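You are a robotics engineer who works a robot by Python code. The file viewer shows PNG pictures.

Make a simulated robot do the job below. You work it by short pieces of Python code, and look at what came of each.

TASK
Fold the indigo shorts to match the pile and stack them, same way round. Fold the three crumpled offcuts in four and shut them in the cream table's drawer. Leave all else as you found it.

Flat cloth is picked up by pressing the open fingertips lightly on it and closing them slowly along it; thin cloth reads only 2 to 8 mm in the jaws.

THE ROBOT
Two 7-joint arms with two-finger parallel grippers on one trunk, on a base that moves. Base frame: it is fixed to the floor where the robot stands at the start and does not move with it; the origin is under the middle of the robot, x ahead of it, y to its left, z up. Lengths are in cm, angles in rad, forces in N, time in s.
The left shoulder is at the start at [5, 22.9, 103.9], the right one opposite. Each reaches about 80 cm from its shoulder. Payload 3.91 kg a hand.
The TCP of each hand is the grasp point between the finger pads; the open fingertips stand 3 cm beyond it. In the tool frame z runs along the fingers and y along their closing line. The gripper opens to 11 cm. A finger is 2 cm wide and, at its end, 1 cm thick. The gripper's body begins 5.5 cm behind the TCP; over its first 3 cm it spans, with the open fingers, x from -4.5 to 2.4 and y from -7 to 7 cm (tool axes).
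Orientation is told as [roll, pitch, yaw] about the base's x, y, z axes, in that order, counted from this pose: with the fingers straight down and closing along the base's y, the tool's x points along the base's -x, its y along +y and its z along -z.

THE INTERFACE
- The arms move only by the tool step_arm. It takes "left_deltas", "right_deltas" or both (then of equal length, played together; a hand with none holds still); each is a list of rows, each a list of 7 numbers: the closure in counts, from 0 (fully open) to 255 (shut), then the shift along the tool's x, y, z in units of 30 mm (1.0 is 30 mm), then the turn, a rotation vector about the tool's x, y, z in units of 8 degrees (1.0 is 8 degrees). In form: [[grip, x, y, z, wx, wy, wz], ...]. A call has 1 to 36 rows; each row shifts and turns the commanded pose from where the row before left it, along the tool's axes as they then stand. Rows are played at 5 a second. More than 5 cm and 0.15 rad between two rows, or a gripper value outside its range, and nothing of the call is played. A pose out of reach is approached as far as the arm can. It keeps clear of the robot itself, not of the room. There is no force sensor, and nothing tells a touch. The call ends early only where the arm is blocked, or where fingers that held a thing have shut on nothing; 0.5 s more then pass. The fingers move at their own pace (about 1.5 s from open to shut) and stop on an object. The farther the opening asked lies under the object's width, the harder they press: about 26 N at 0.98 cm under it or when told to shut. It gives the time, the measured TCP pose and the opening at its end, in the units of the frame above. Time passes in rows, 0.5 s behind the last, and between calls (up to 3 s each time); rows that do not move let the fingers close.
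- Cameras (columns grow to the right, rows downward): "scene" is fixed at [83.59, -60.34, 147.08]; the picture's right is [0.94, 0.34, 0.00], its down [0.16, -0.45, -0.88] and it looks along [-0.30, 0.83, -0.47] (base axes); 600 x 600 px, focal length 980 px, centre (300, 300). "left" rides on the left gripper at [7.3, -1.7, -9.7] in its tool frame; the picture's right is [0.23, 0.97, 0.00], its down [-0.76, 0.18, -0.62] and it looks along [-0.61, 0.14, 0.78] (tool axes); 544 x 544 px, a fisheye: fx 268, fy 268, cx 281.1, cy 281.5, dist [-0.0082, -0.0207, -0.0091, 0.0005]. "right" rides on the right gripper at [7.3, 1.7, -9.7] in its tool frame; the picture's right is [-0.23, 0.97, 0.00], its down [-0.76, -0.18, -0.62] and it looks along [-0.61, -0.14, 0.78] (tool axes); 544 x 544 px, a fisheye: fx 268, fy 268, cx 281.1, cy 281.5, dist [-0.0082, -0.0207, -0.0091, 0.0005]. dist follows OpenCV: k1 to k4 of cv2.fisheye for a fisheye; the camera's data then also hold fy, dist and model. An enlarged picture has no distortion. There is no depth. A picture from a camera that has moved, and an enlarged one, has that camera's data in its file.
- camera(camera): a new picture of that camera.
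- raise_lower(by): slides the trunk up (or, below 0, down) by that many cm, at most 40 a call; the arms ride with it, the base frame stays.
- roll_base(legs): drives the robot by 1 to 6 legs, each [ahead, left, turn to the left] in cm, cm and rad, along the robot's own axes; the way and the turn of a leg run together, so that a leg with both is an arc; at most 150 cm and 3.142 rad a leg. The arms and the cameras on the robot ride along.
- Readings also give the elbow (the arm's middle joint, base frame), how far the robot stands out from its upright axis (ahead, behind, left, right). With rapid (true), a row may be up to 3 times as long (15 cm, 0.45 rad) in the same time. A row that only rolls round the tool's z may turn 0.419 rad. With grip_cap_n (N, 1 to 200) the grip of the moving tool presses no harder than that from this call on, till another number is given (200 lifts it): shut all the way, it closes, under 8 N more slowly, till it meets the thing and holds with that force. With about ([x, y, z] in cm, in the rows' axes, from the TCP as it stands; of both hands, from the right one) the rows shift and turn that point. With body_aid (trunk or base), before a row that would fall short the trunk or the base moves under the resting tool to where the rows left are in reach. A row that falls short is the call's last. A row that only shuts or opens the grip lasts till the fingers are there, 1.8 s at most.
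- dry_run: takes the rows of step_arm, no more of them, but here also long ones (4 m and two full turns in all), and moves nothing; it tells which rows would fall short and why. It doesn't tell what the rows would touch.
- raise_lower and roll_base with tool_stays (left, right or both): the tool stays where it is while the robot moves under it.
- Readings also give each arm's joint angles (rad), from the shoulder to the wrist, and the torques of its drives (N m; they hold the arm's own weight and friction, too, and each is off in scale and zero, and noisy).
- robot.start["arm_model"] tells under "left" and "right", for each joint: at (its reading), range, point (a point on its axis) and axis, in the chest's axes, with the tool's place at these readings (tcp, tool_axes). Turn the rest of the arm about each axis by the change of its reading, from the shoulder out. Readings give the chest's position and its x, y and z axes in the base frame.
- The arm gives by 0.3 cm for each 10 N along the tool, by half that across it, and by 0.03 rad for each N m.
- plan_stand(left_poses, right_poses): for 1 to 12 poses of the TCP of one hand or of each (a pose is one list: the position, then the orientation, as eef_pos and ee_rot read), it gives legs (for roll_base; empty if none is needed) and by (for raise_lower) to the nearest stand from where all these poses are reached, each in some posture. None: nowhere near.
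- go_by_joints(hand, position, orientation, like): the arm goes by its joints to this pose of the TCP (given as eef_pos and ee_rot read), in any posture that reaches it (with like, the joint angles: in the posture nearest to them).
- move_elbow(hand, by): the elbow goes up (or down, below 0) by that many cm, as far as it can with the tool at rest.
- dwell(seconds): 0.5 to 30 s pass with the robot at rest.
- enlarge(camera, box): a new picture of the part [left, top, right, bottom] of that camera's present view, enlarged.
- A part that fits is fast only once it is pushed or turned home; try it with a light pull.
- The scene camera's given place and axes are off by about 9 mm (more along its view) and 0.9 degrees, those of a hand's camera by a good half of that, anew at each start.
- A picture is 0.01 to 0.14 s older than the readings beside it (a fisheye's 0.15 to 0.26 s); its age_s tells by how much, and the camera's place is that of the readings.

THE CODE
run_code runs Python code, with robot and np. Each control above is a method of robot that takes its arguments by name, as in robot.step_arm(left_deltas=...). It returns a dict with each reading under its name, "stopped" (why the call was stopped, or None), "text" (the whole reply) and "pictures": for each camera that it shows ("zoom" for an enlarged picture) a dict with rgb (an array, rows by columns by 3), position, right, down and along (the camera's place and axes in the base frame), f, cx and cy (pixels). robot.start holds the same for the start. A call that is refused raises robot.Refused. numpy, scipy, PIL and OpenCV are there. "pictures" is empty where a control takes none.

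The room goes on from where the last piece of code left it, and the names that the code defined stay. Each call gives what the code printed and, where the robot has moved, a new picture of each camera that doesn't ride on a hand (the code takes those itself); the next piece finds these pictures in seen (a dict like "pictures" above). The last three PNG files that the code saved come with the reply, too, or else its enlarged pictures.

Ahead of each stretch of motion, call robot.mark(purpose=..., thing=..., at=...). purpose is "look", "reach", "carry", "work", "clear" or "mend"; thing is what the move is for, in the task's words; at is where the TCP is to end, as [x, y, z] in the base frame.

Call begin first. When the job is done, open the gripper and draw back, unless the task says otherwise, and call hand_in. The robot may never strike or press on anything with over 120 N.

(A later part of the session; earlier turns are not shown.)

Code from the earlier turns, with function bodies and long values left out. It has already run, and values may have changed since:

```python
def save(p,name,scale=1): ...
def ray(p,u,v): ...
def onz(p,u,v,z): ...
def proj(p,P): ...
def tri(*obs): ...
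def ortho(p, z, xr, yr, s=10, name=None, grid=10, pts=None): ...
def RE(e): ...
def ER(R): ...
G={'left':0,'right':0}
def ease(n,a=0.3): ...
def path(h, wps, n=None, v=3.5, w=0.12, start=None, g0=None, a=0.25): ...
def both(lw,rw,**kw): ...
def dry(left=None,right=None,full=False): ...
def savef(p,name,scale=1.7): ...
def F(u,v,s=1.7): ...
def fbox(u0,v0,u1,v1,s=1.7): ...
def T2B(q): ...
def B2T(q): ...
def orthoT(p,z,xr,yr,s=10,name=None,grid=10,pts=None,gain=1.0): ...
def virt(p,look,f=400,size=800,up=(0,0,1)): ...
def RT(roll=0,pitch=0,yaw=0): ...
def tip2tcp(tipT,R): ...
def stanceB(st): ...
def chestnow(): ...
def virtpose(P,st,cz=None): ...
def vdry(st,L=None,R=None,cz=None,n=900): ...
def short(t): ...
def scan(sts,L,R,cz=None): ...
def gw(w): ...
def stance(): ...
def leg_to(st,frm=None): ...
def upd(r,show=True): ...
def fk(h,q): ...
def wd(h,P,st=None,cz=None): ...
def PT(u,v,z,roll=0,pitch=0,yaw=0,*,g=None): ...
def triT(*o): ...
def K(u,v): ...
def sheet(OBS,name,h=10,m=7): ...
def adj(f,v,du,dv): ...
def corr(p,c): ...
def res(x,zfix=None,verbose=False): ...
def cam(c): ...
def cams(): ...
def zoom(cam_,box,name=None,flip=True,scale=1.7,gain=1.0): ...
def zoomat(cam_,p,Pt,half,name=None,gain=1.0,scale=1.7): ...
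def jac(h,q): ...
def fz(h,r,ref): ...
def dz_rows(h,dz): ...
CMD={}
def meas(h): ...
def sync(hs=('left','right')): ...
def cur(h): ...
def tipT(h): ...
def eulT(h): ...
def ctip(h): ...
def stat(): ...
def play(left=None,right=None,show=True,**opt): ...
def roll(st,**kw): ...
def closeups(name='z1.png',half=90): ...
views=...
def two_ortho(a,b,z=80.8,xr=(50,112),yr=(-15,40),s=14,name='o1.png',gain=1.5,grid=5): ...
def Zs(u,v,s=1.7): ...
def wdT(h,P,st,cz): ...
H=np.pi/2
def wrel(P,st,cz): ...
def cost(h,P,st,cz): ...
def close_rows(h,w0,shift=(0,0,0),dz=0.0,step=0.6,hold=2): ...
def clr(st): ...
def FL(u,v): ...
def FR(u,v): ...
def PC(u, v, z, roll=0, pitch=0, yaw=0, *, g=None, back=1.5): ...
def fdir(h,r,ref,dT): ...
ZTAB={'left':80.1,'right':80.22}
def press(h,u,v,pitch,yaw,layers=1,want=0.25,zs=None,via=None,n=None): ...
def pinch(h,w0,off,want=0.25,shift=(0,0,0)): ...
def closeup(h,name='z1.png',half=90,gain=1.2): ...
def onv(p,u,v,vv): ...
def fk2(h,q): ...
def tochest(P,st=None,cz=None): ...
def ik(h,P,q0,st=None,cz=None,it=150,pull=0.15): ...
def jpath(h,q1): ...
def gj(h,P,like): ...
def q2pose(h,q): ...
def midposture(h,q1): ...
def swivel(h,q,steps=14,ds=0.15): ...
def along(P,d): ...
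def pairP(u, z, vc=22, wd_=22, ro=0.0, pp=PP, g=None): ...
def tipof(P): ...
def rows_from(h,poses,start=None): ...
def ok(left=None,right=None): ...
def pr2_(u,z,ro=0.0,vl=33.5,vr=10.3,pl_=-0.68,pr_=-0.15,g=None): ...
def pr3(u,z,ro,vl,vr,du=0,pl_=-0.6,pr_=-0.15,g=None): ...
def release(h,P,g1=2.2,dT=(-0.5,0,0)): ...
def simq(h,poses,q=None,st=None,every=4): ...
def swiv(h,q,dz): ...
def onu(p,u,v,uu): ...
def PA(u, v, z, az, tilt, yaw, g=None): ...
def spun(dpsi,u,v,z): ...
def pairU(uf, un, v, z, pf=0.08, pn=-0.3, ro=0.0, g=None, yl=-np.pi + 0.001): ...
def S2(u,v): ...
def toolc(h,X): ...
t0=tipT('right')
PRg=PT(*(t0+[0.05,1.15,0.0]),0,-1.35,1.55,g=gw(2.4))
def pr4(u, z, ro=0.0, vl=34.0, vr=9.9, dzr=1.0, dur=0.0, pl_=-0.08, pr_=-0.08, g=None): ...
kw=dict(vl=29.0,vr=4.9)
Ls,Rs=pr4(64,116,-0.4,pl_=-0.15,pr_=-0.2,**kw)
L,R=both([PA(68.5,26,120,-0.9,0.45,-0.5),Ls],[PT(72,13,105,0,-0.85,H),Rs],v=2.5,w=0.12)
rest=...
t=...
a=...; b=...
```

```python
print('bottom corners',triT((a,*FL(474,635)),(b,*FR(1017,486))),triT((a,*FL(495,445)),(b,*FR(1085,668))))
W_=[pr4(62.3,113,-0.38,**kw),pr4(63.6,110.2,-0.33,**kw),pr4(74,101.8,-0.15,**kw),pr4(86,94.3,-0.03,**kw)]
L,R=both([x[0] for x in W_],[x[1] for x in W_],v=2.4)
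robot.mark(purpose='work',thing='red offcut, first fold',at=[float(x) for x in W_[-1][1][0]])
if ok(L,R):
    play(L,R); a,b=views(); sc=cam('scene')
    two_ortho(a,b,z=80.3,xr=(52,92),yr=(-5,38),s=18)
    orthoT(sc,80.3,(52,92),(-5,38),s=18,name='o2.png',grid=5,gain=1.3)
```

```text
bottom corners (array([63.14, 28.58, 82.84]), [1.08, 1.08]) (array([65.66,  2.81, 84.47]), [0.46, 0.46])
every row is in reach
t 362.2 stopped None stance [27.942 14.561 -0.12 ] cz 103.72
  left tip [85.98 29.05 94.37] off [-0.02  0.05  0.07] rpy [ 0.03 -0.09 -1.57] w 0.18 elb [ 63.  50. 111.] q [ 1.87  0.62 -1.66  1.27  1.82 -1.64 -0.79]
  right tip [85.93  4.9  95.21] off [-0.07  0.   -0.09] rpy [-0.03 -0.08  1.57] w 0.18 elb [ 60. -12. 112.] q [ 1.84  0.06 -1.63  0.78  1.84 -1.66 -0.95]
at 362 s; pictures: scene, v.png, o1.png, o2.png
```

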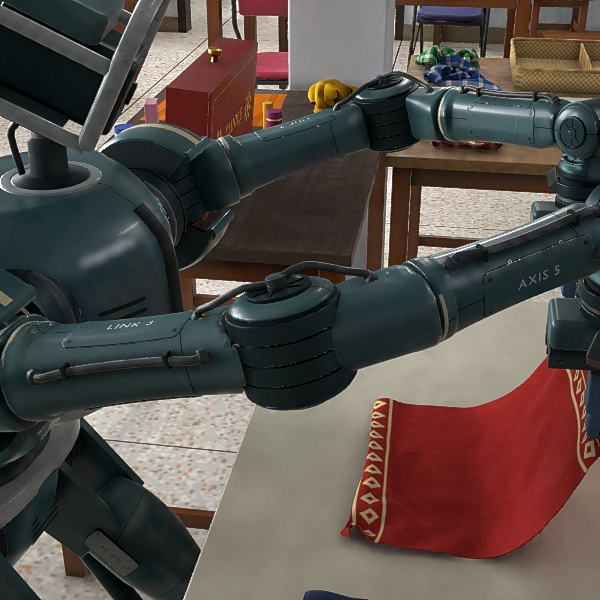

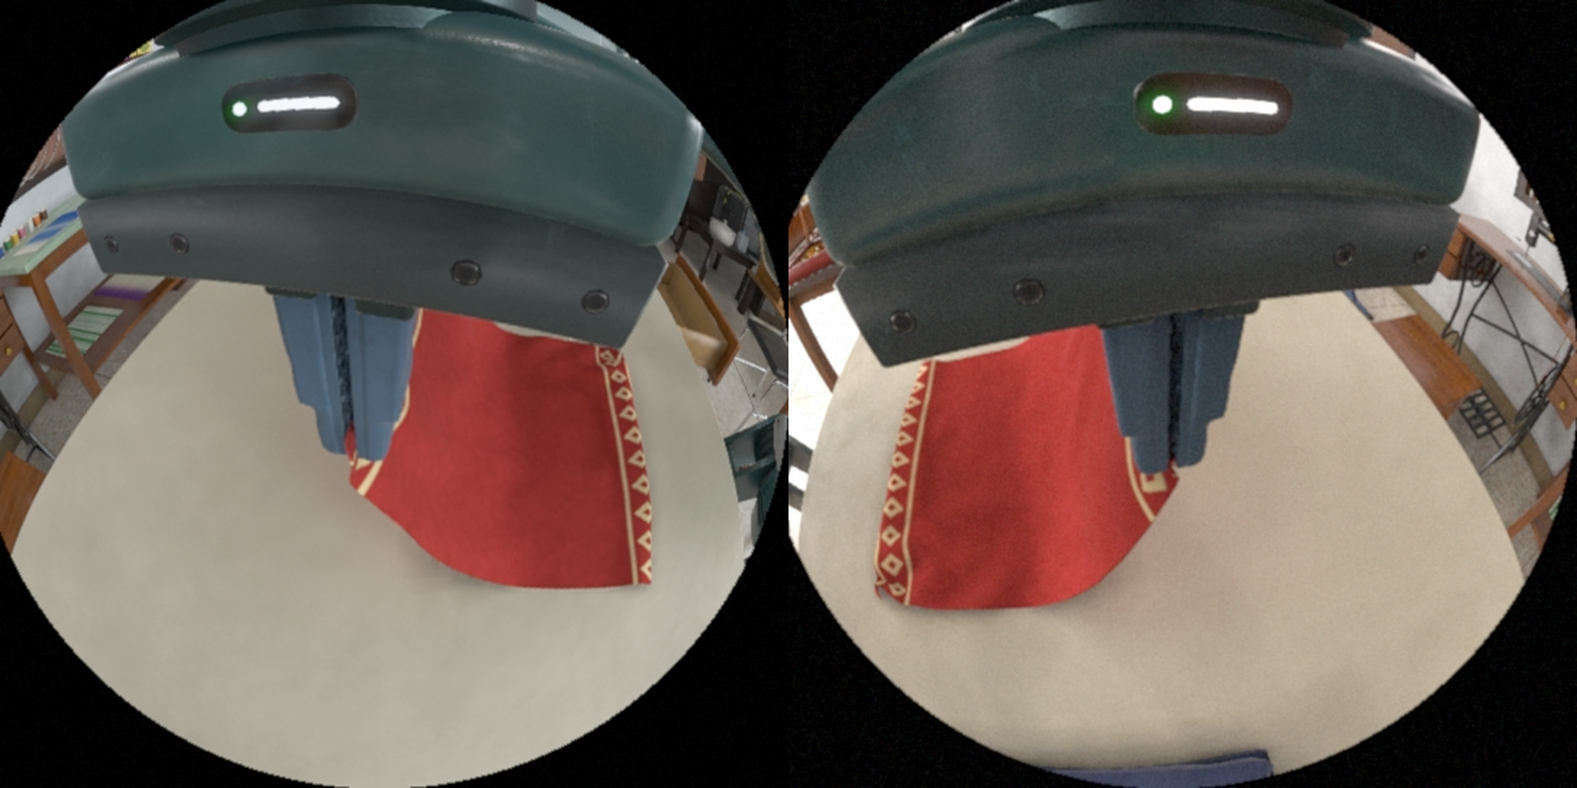

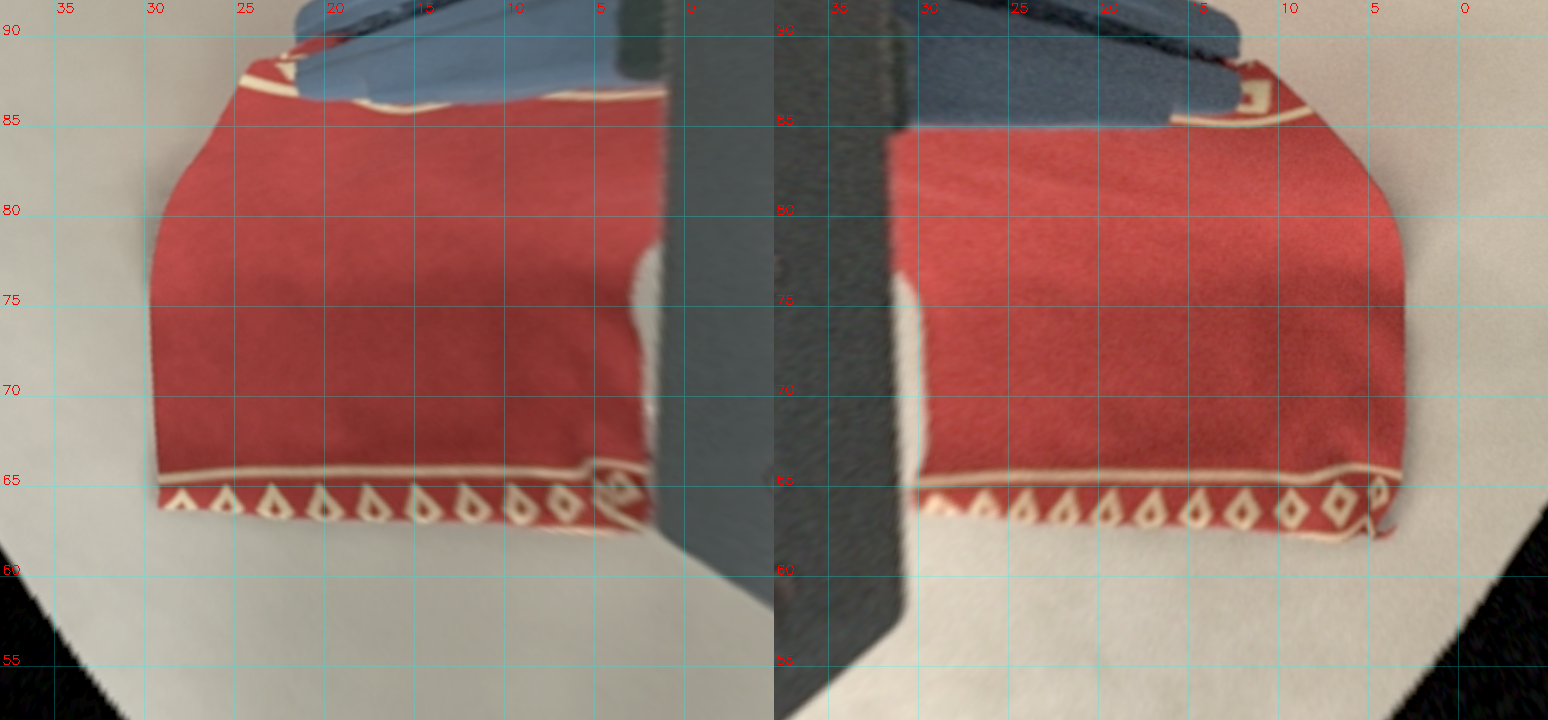

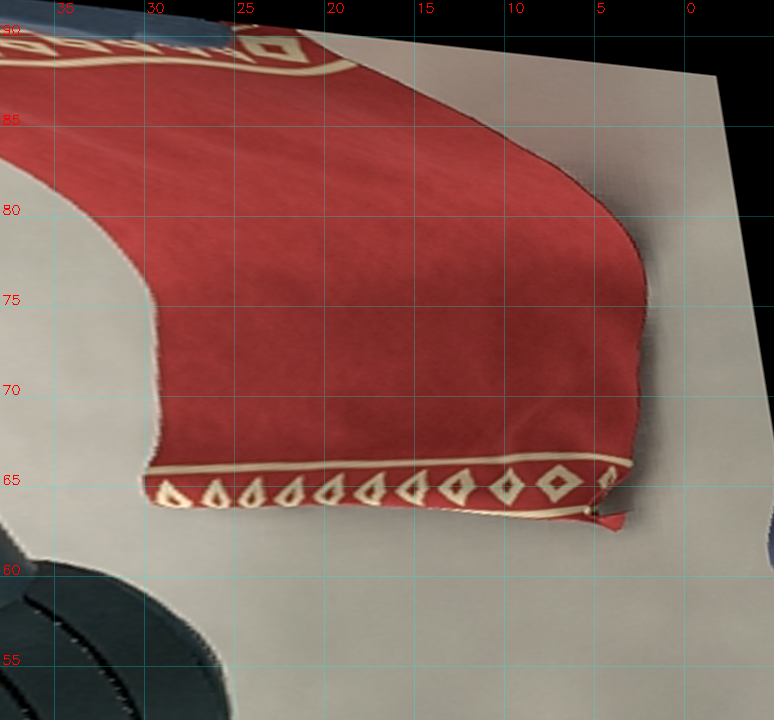

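```python
W_=[pr4(75,104,-0.15,**kw),pr4(66,114,-0.33,**kw),pr4(60,116,-0.4,pl_=-0.15,pr_=-0.2,**kw)]
L,R=both([x[0] for x in W_],[x[1] for x in W_],v=2.6)
robot.mark(purpose='mend',thing='red offcut, tucked lower edge',at=[float(x) for x in W_[-1][1][0]])
if ok(L,R):
    play(L,R); a,b=views(); zs=zoom('scene',[260,380,440,560],'z1.png',gain=1.3)
```

```text
every row is in reach
t 366.5 stopped None stance [27.953 14.569 -0.12 ] cz 103.7
  left tip [ 59.9   29.09 116.06] off [-0.1   0.09  0.06] rpy [ 0.4  -0.15 -1.57] w 0.18 elb [ 51.  58. 121.] q [ 2.49  0.89 -1.34  2.    2.18 -1.88 -0.12]
  right tip [ 60.03   5.01 117.06] off [0.03 0.11 0.06] rpy [-0.4  -0.19  1.57] w 0.18 elb [ 47. -26. 124.] q [ 2.38  0.55 -1.3   1.82  2.11 -1.71 -0.19]
at 369 s; pictures: scene, v.png, z1.png
```

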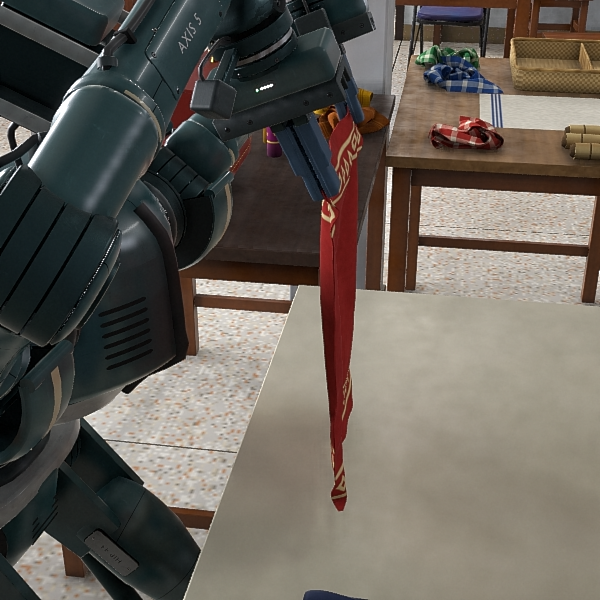

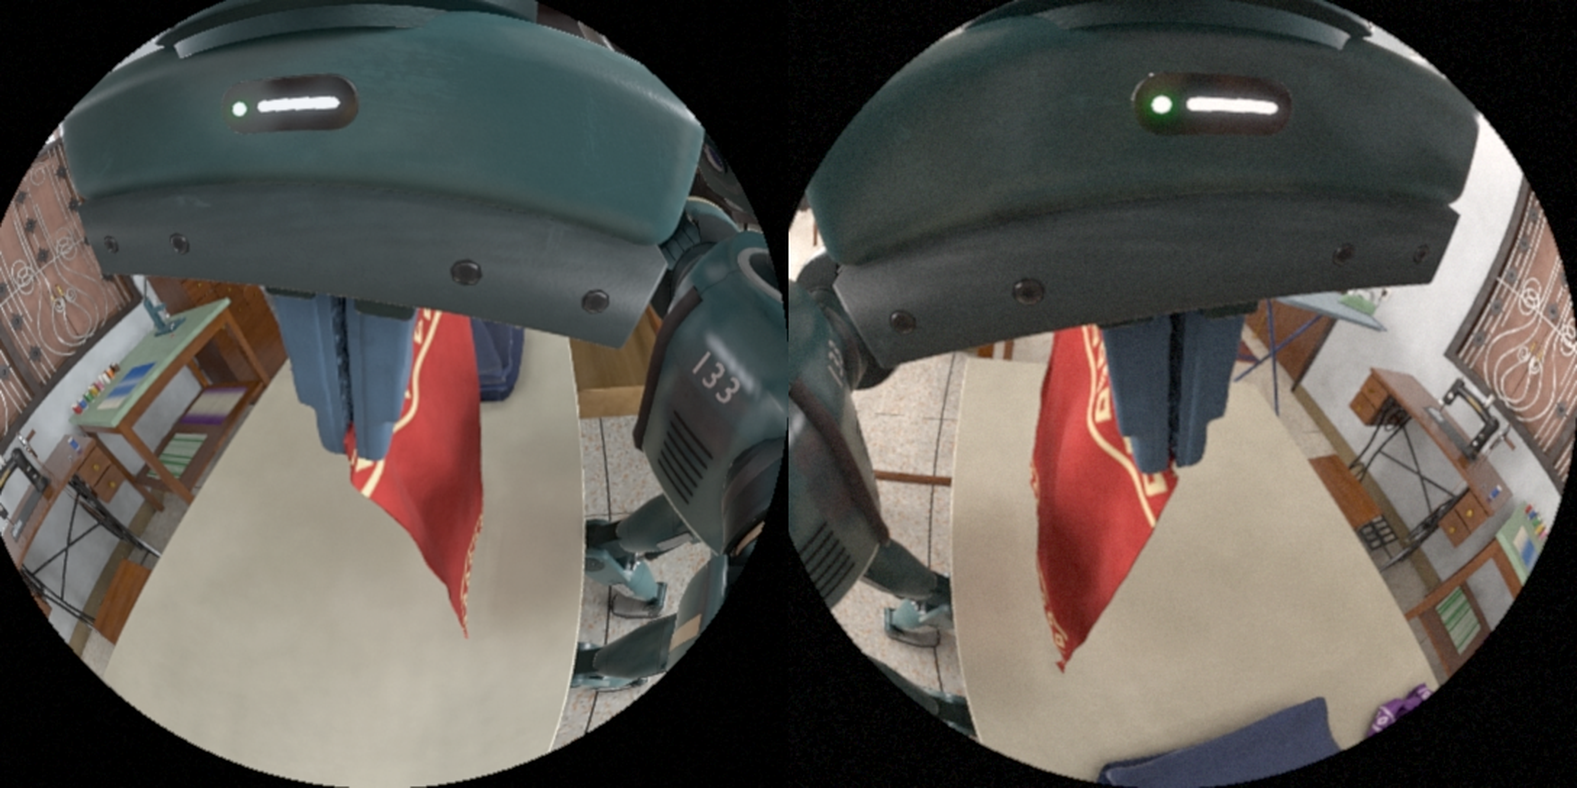

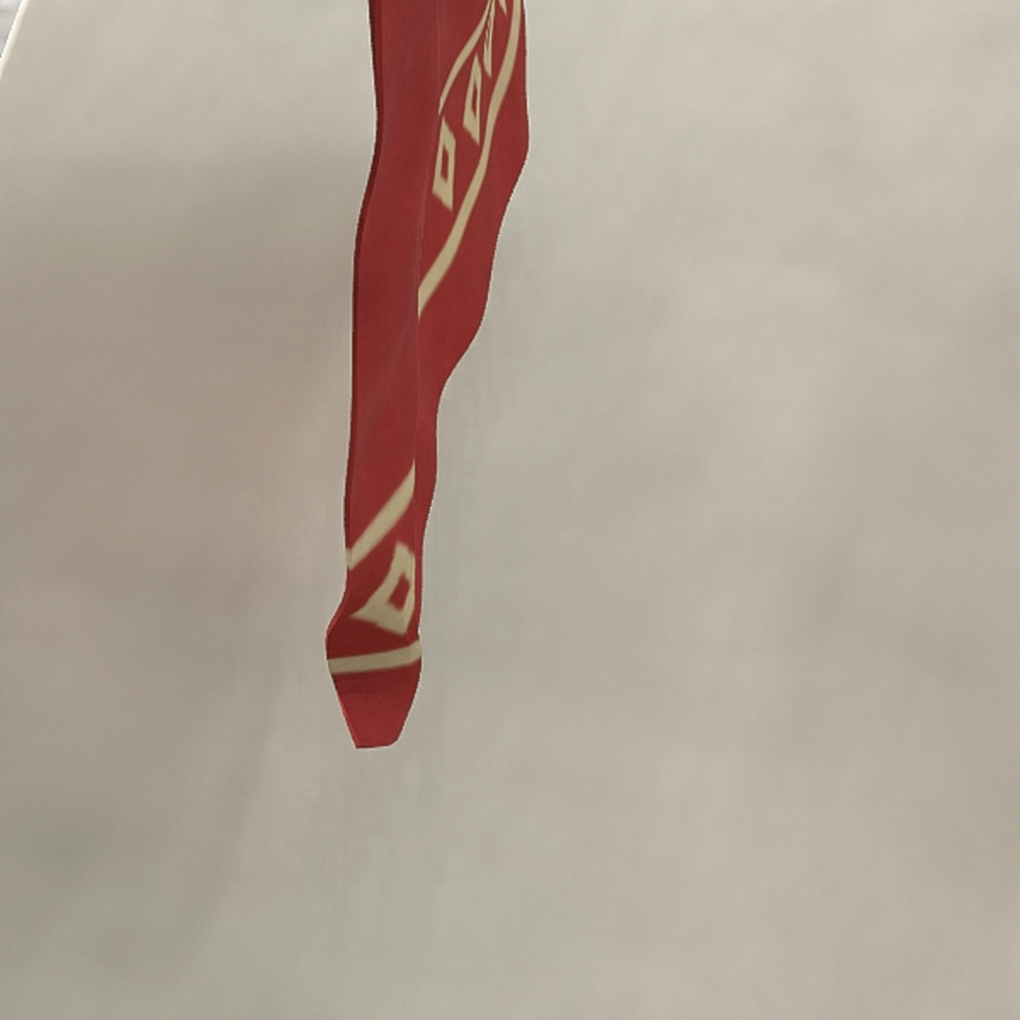

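```python
W_=[pr4(60.8,113.4,-0.39,**kw),pr4(64.5,112.0,-0.34,**kw),pr4(68.5,109.3,-0.27,**kw),pr4(76,101.8,-0.15,**kw),pr4(86,94.0,-0.03,**kw)]
L,R=both([x[0] for x in W_],[x[1] for x in W_],v=2.0)
robot.mark(purpose='work',thing='red offcut, first fold',at=[float(x) for x in W_[-1][1][0]])
if ok(L,R):
    play(L,R); a,b=views(); sc=cam('scene')
    two_ortho(a,b,z=80.3,xr=(52,92),yr=(-5,38),s=18)
```

```text
every row is in reach
t 374.3 stopped None stance [27.94  14.551 -0.12 ] cz 103.65
  left tip [85.94 29.05 94.02] off [-0.06  0.05  0.02] rpy [ 0.03 -0.08 -1.57] w 0.18 elb [ 63.  50. 111.] q [ 1.87  0.63 -1.67  1.28  1.82 -1.63 -0.79]
  right tip [86.01  4.93 95.01] off [0.01 0.03 0.01] rpy [-0.03 -0.08  1.57] w 0.18 elb [ 60. -12. 112.] q [ 1.84  0.06 -1.63  0.78  1.84 -1.66 -0.95]
at 375 s; pictures: scene, v.png, o1.png
```

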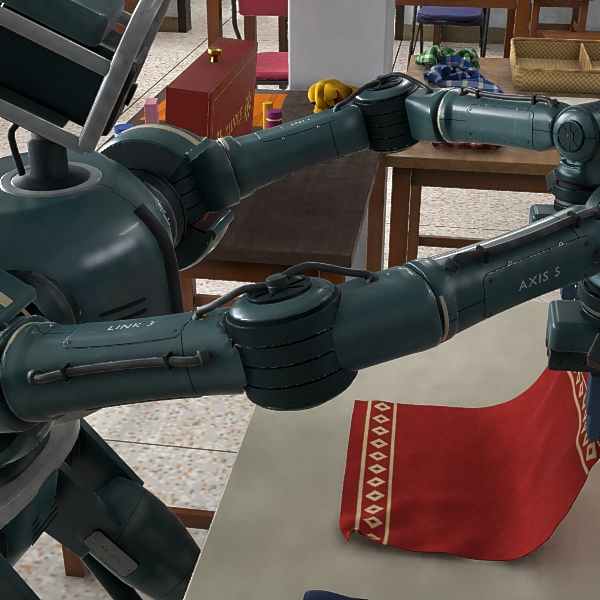

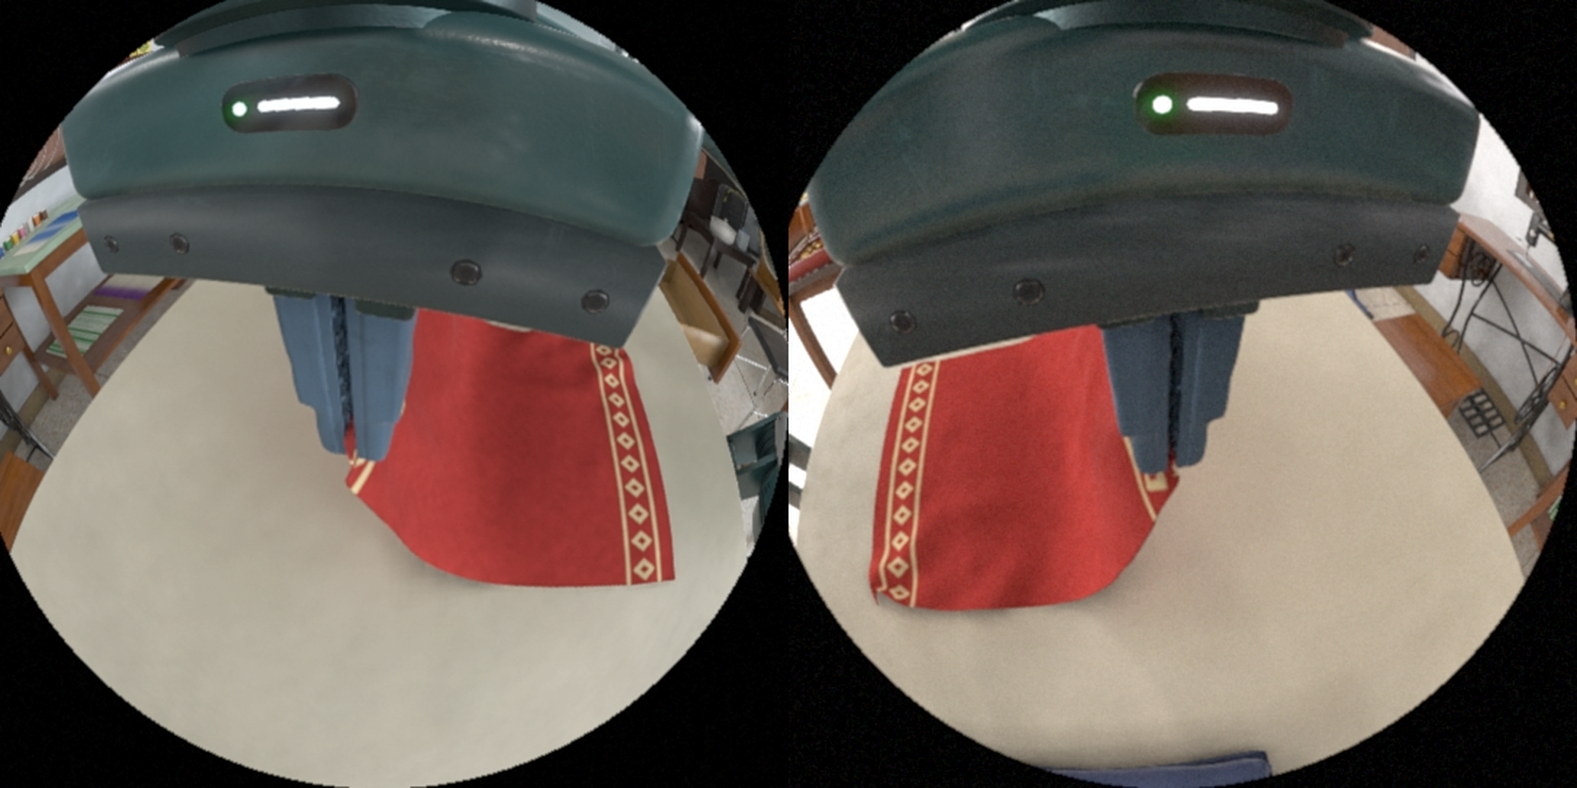

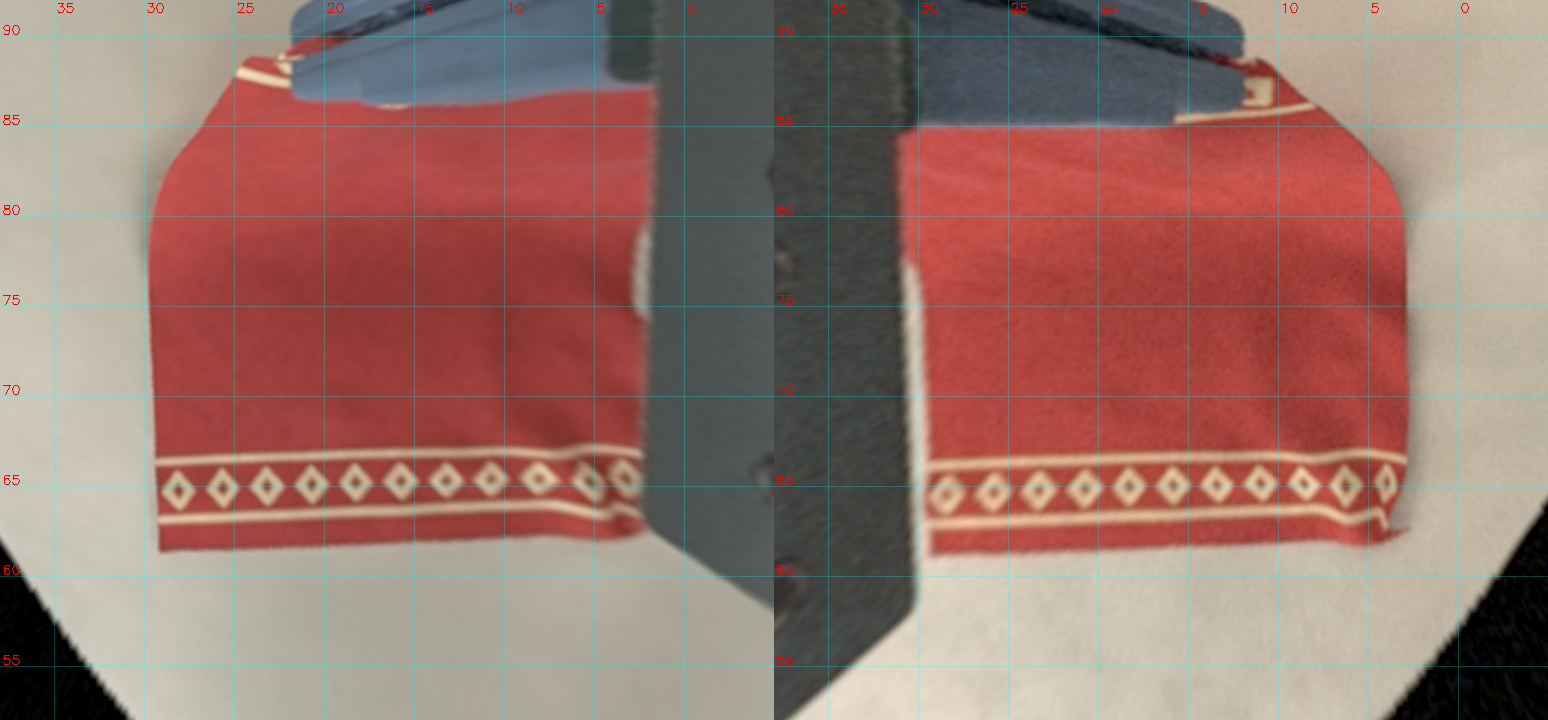

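```python
kw=dict(vl=27.8,vr=3.5)
W_=[pr4(80,93.2,-0.05,vl=28.5,vr=4.3),pr4(72,88.8,-0.12,dzr=0.7,**kw),pr4(66.6,84.3,-0.18,dzr=0.3,dur=-0.1,**kw),pr4(64.1,81.6,-0.2,dzr=0,dur=-0.3,**kw)]
L,R=both([x[0] for x in W_],[x[1] for x in W_],v=2.2)
robot.mark(purpose='work',thing='red offcut, first fold',at=[float(x) for x in W_[-1][1][0]])
if ok(L,R):
    play(L,R); a,b=views()
    two_ortho(a,b,z=80.4,xr=(52,86),yr=(-5,38),s=18)
```

```text
every row is in reach
t 378.4 stopped None stance [27.963 14.567 -0.12 ] cz 103.73
  left tip [64.03 27.78 81.62] off [-0.07 -0.02  0.02] rpy [ 0.2  -0.09 -1.57] w 0.18 elb [ 57.  59. 107.] q [ 1.79  0.99 -1.83  2.43  1.39 -1.35  0.01]
  right tip [63.86  3.47 81.68] off [ 0.06 -0.03  0.08] rpy [-0.2  -0.08  1.57] w 0.18 elb [ 55. -27. 109.] q [ 1.78  0.59 -1.81  2.2   1.45 -1.28 -0.05]
at 378 s; pictures: scene, v.png, o1.png
```

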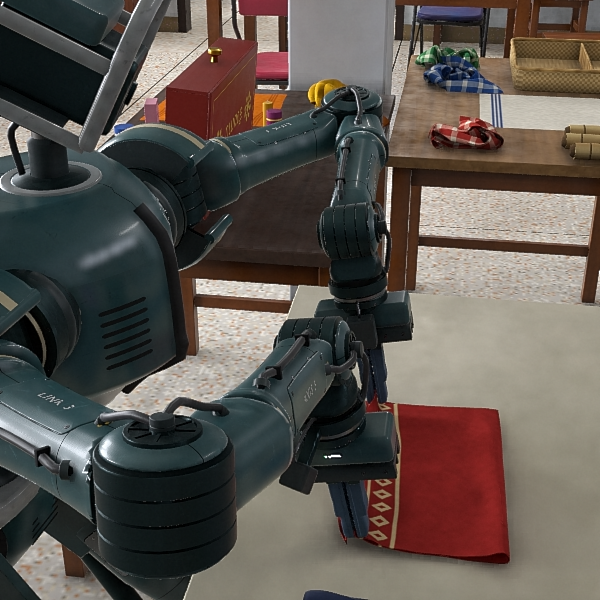

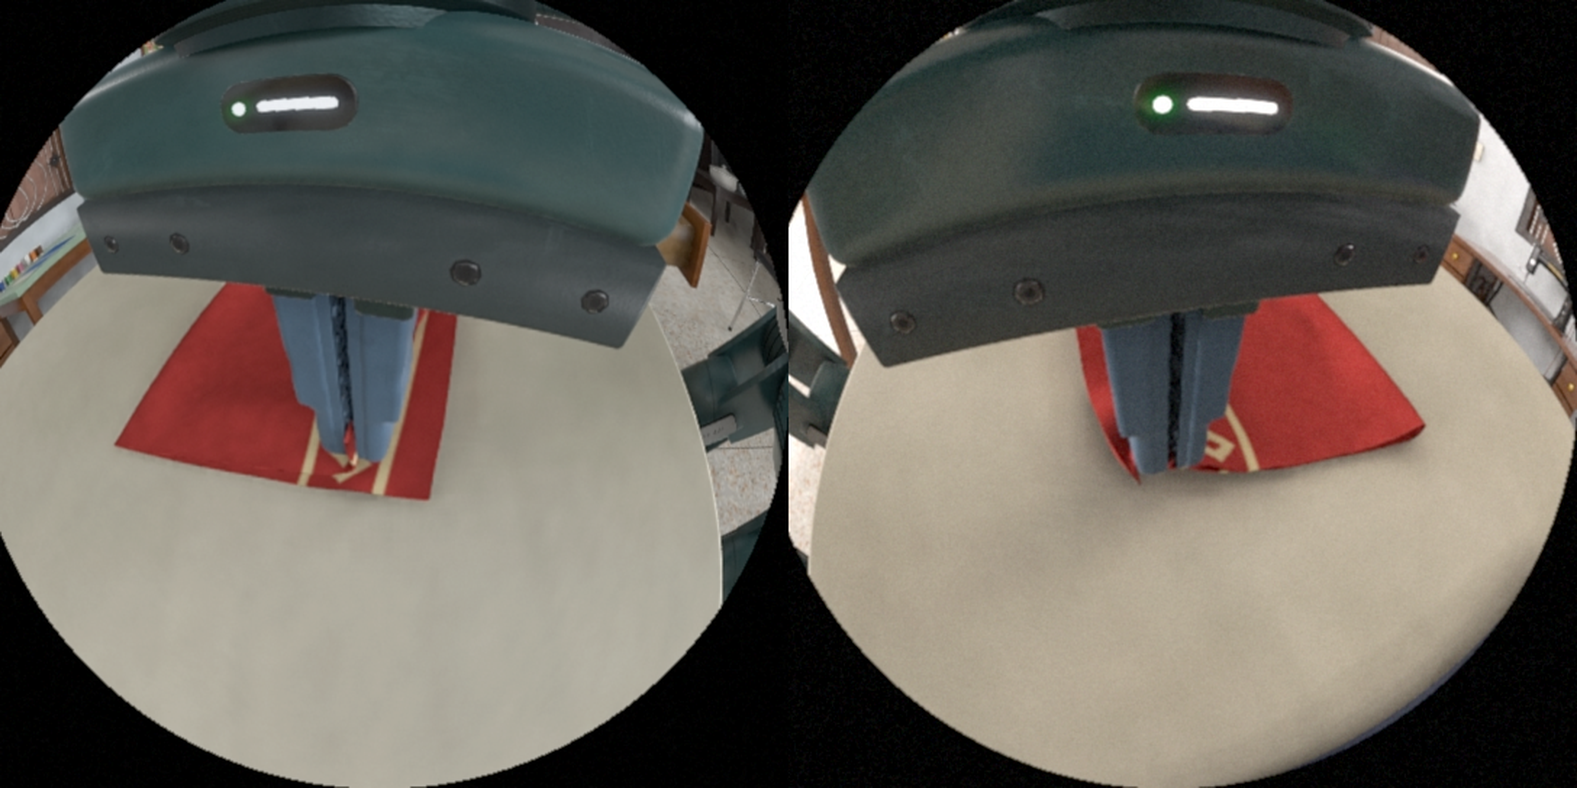

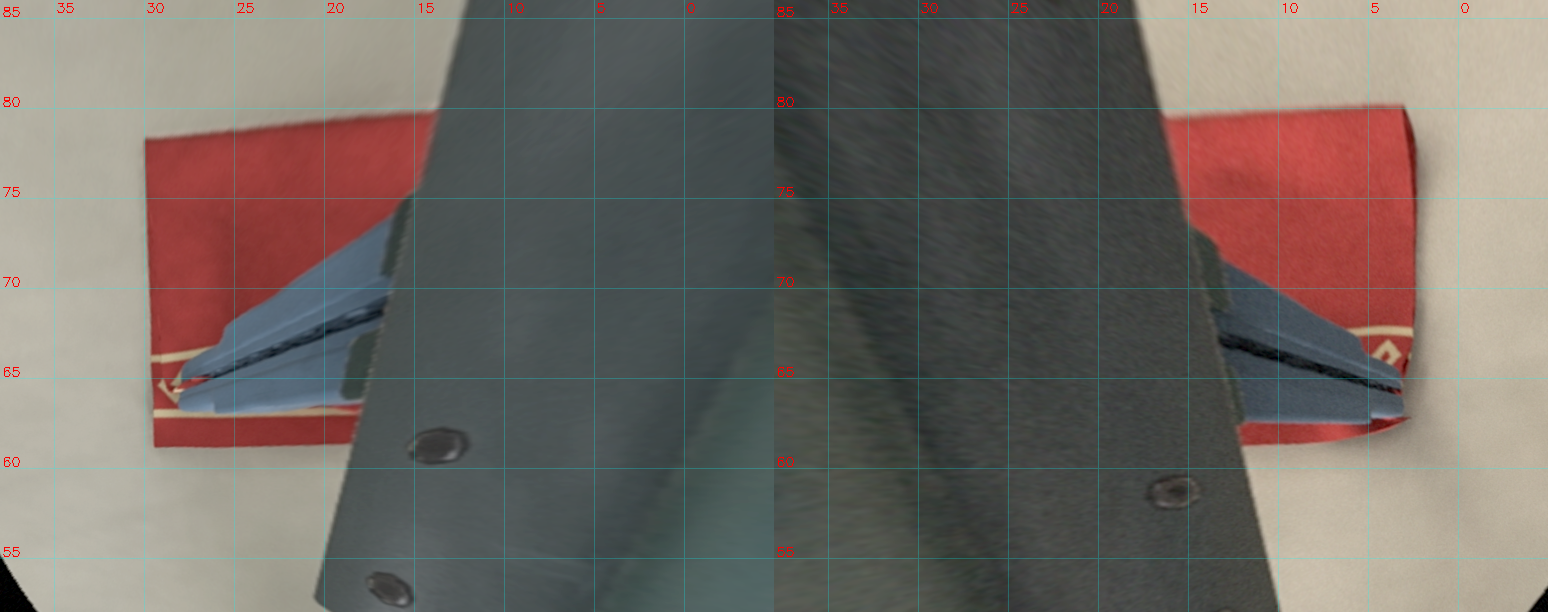

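```python
Pl,Pr_=W_[-1]
Lr=release('left',Pl,dT=(-0.6,0,0.2)); Rr=release('right',Pr_,dT=(-0.8,0,0.2))
PLh,PRh=pairU(76.5,64.2,16.0,84.5,0.03,-0.3,g=gw(4.4))
L=path('left',[PT(63.8,28,85,0.15,-0.08,-H),PT(70,26,89,0,-0.05,-2.1),PT(76.5,19.5,87.5,0,0,-2.9),PLh],start=Lr[-1][:2],g0=Lr[-1][2],n=19)
R=path('right',[PT(62.5,3.4,85,-0.2,-0.08,H),PT(62,6,89,0,-0.2,1.0),PT(63,12,87.5,0,-0.3,0.3),PRh],start=Rr[-1][:2],g0=Rr[-1][2],n=19)
print(max(np.linalg.norm(np.array(rows_from(h,P))[:,4:],axis=1).max() for h,P in (('left',Lr+L),('right',Rr+R)))*np.radians(8))
if ok(Lr+L,Rr+R):
    robot.mark(purpose='clear',thing='red offcut, folded once',at=[float(x) for x in Rr[-1][0]])
    play(Lr+L[:3],Rr+R[:3],show=False) if False else None
    robot.mark(purpose='reach',thing='red offcut, middle line',at=[float(x) for x in pairU(76.5,64.2,16,80.4)[1][0]])
    play(Lr+L,Rr+R); a,b=views()
    two_ortho(a,b,z=80.5,xr=(54,86),yr=(-3,35),s=20)
```

```text
0.11456541880243717
every row is in reach
t 383.3 stopped None stance [27.965 14.577 -0.12 ] cz 103.69
  left tip [76.45 15.97 84.51] off [-0.05 -0.03  0.01] rpy [ 0.    0.03 -3.14] w 4.25 elb [ 66.  44. 108.] q [ 1.73  0.43 -1.69  1.61  1.68 -1.5  -1.85]
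  right tip [64.23 16.09 84.45] off [ 0.03  0.09 -0.05] rpy [-0.  -0.3 -0. ] w 4.25 elb [ 59. -13. 113.] q [ 1.9   0.08 -1.78  1.96  1.51 -1.34  1.78]
at 383 s; pictures: scene, v.png, o1.png
```

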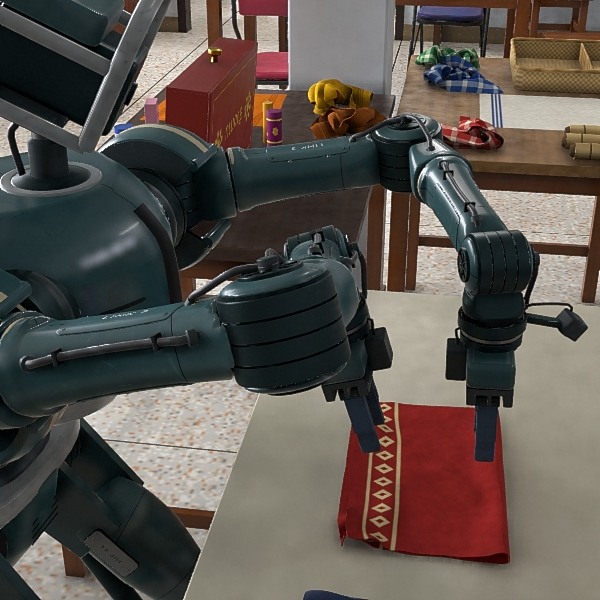

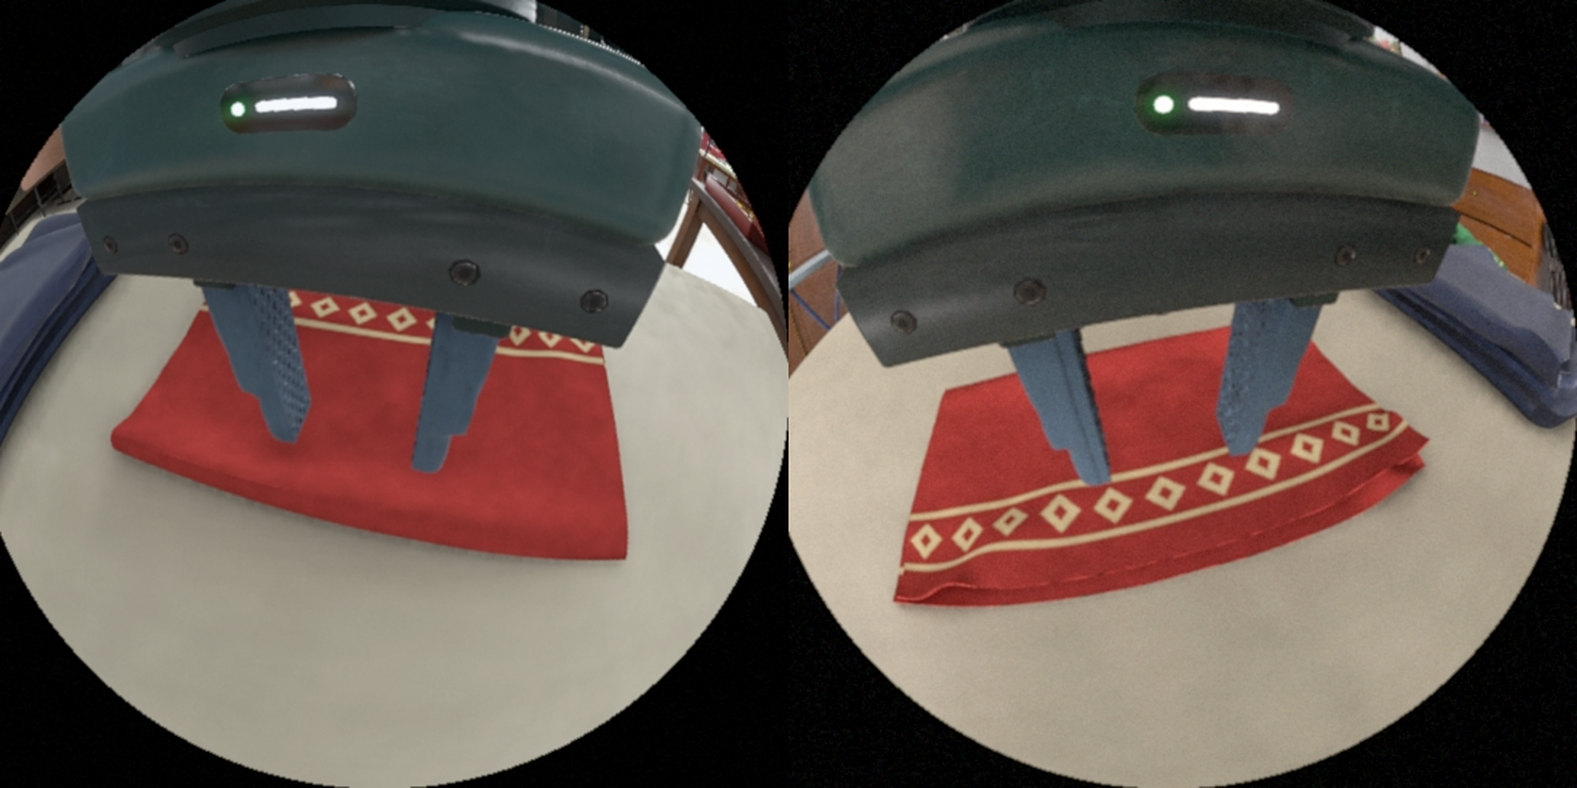

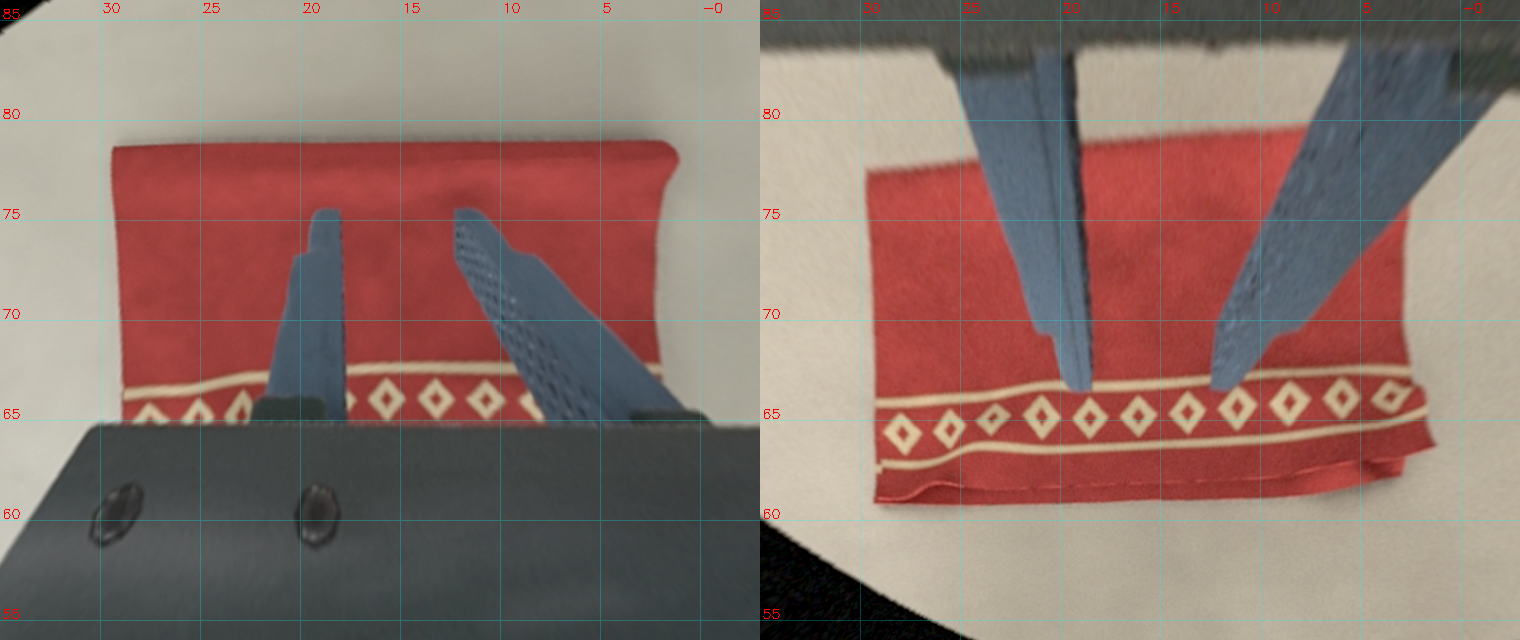

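```python
def press2(PL,PR,want=0.3,n=None):
    # PL,PR: poses at the expected touch; returns the give of each hand
    up=lambda P,dz:(P[0]+[0,0,dz],P[1],P[2])
    L,R=both([up(PL,1.2)],[up(PR,1.2)],v=2.0,n=n)
    L+=path('left',[up(PL,-want)],n=3,start=L[-1][:2],g0=L[-1][2]); R+=path('right',[up(PR,-want)],n=3,start=R[-1][:2],g0=R[-1][2])
    if not ok(L,R): return None
    play(L,R,show=False)
    for i in range(4):
        of={h:(tipT(h)-ctip(h))[2] for h in('left','right')}; print({h:(round(of[h],2),tipT(h)[2].round(2)) for h in of})
        low=[h for h in of if of[h]<0.13]
        if not low: break
        play(**{h:[(CMD[h][0]-[0,0,0.2],CMD[h][1],G[h])] for h in low},show=False)
    return of
def pinch2(w0,of,want=0.32):
    return play(*[close_rows(h,w0,dz=float(np.clip(of[h]-want,-0.25,0.6))) for h in('left','right')])
PL=PT(75.9,15.7,ZTAB['left']+0.24,0,0.0,-np.pi+0.03,g=gw(4.3)); PR=PT(64.4,16.1,ZTAB['right']+0.24+0.15,0,-0.15,0.03,g=gw(4.3))
of=press2(PL,PR)
if of:
    pinch2(4.3,of); a,b=views(); two_ortho(a,b,z=80.5,xr=(54,86),yr=(-3,35),s=20)
```

```text
every row is in reach
{'left': (np.float64(0.3), np.float64(80.34)), 'right': (np.float64(0.25), np.float64(80.56))}
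t 393.1 stopped None stance [27.912 14.567 -0.12 ] cz 103.69
  left tip [75.88 15.67 80.34] off [-0.02 -0.03  0.32] rpy [ 0.    0.   -3.11] w 0.22 elb [ 66.  44. 106.] q [ 1.65  0.42 -1.72  1.6   1.64 -1.45 -1.81]
  right tip [64.48 16.17 80.55] off [0.08 0.07 0.31] rpy [-0.   -0.16  0.03] w 0.63 elb [ 60. -13. 110.] q [ 1.8   0.08 -1.82  1.86  1.57 -1.3   1.62]
at 393 s; pictures: scene, v.png, o1.png
```

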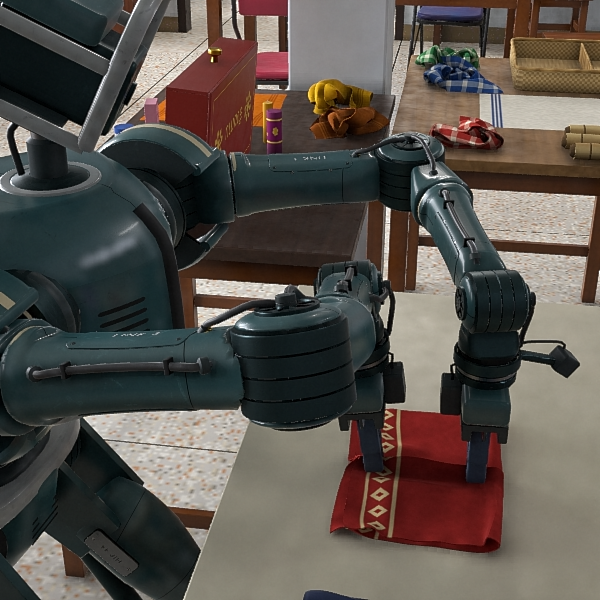

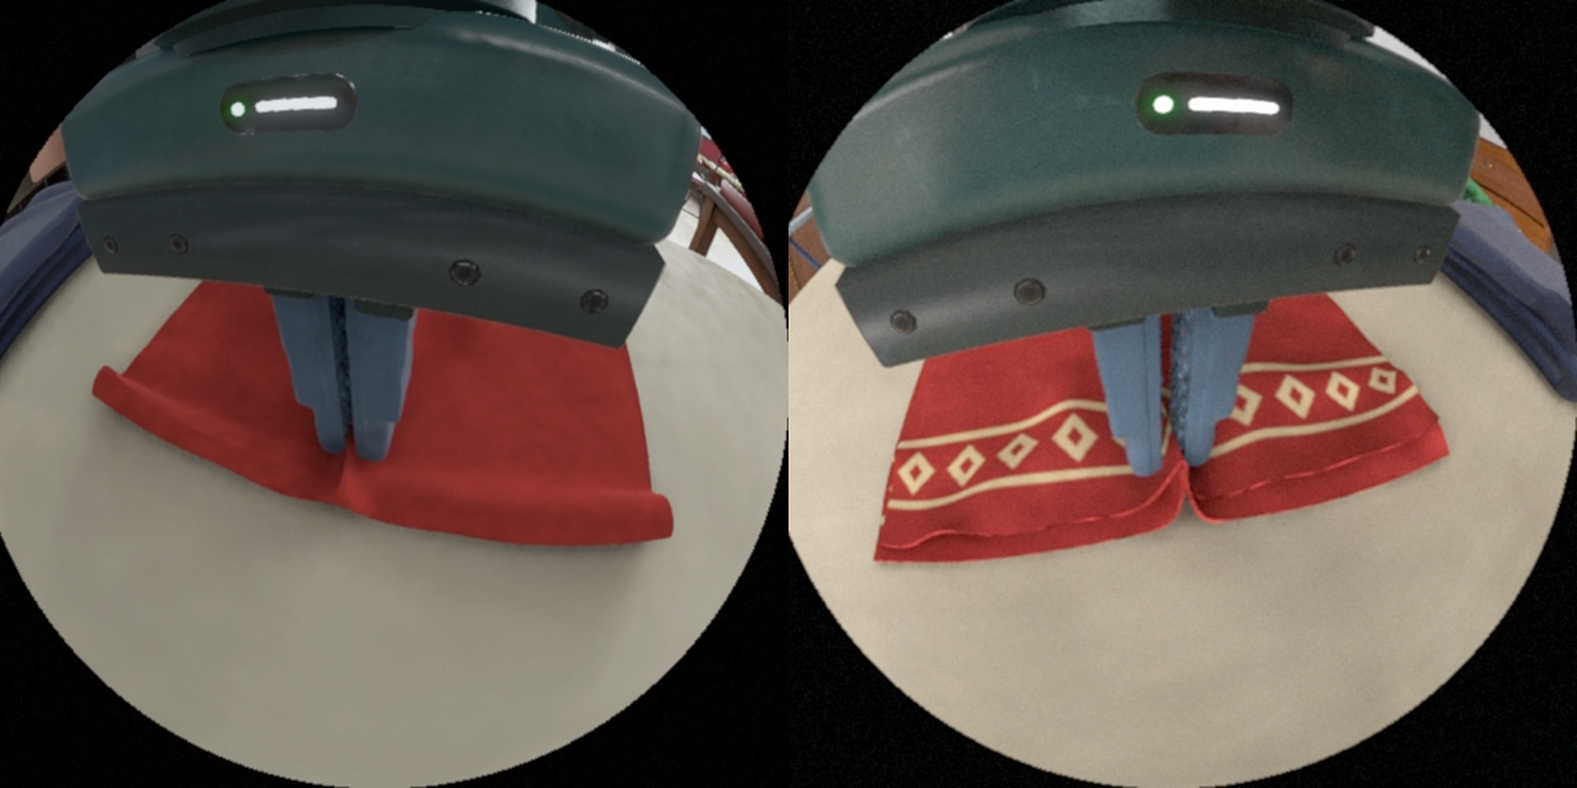

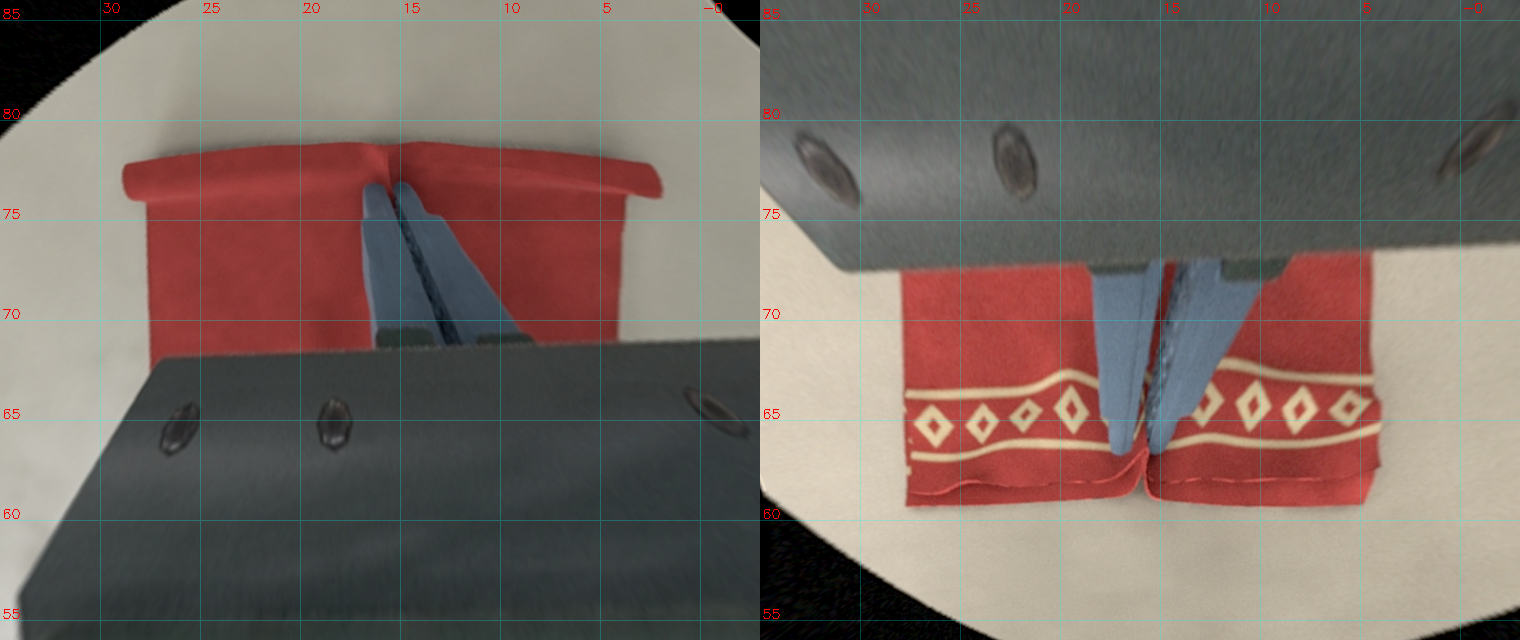

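```python
z1_=closeup('left','z1.png',half=70,gain=1.4)
def pU(uf,un,v,z,dv=0.4,ro=0.0,pf=0.0,pn=-0.15,yaw=0.03,g=None):
    return PT(uf,v,z,ro,pf,-np.pi+yaw,g=g),PT(un,v+dv,z,-ro,pn,yaw,g=g)
W_=[pU(75.9,64.45,15.7,84),pU(75.9,64.45,15.7,94.5)]
L,R=both([x[0] for x in W_],[x[1] for x in W_],v=2.0)
robot.mark(purpose='work',thing='red offcut, second fold',at=[float(x) for x in W_[-1][1][0]])
if ok(L,R):
    play(L,R); a,b=views(); zs=zoom('scene',[310,290,550,530],'z2.png',gain=1.4)
```

```text
every row is in reach
t 395.7 stopped None stance [27.965 14.577 -0.12 ] cz 103.76
  left tip [75.83 15.76 94.61] off [-0.07  0.06  0.11] rpy [ 0.    0.   -3.11] w 0.22 elb [ 65.  43. 113.] q [ 1.88  0.4  -1.58  1.52  1.84 -1.69 -1.85]
  right tip [64.54 16.13 94.53] off [0.09 0.03 0.03] rpy [-0.   -0.15  0.03] w 0.41 elb [ 58. -14. 117.] q [ 2.01  0.12 -1.58  1.77  1.85 -1.52  1.5 ]
at 397 s; pictures: scene, z1.png, v.png, z2.png
```

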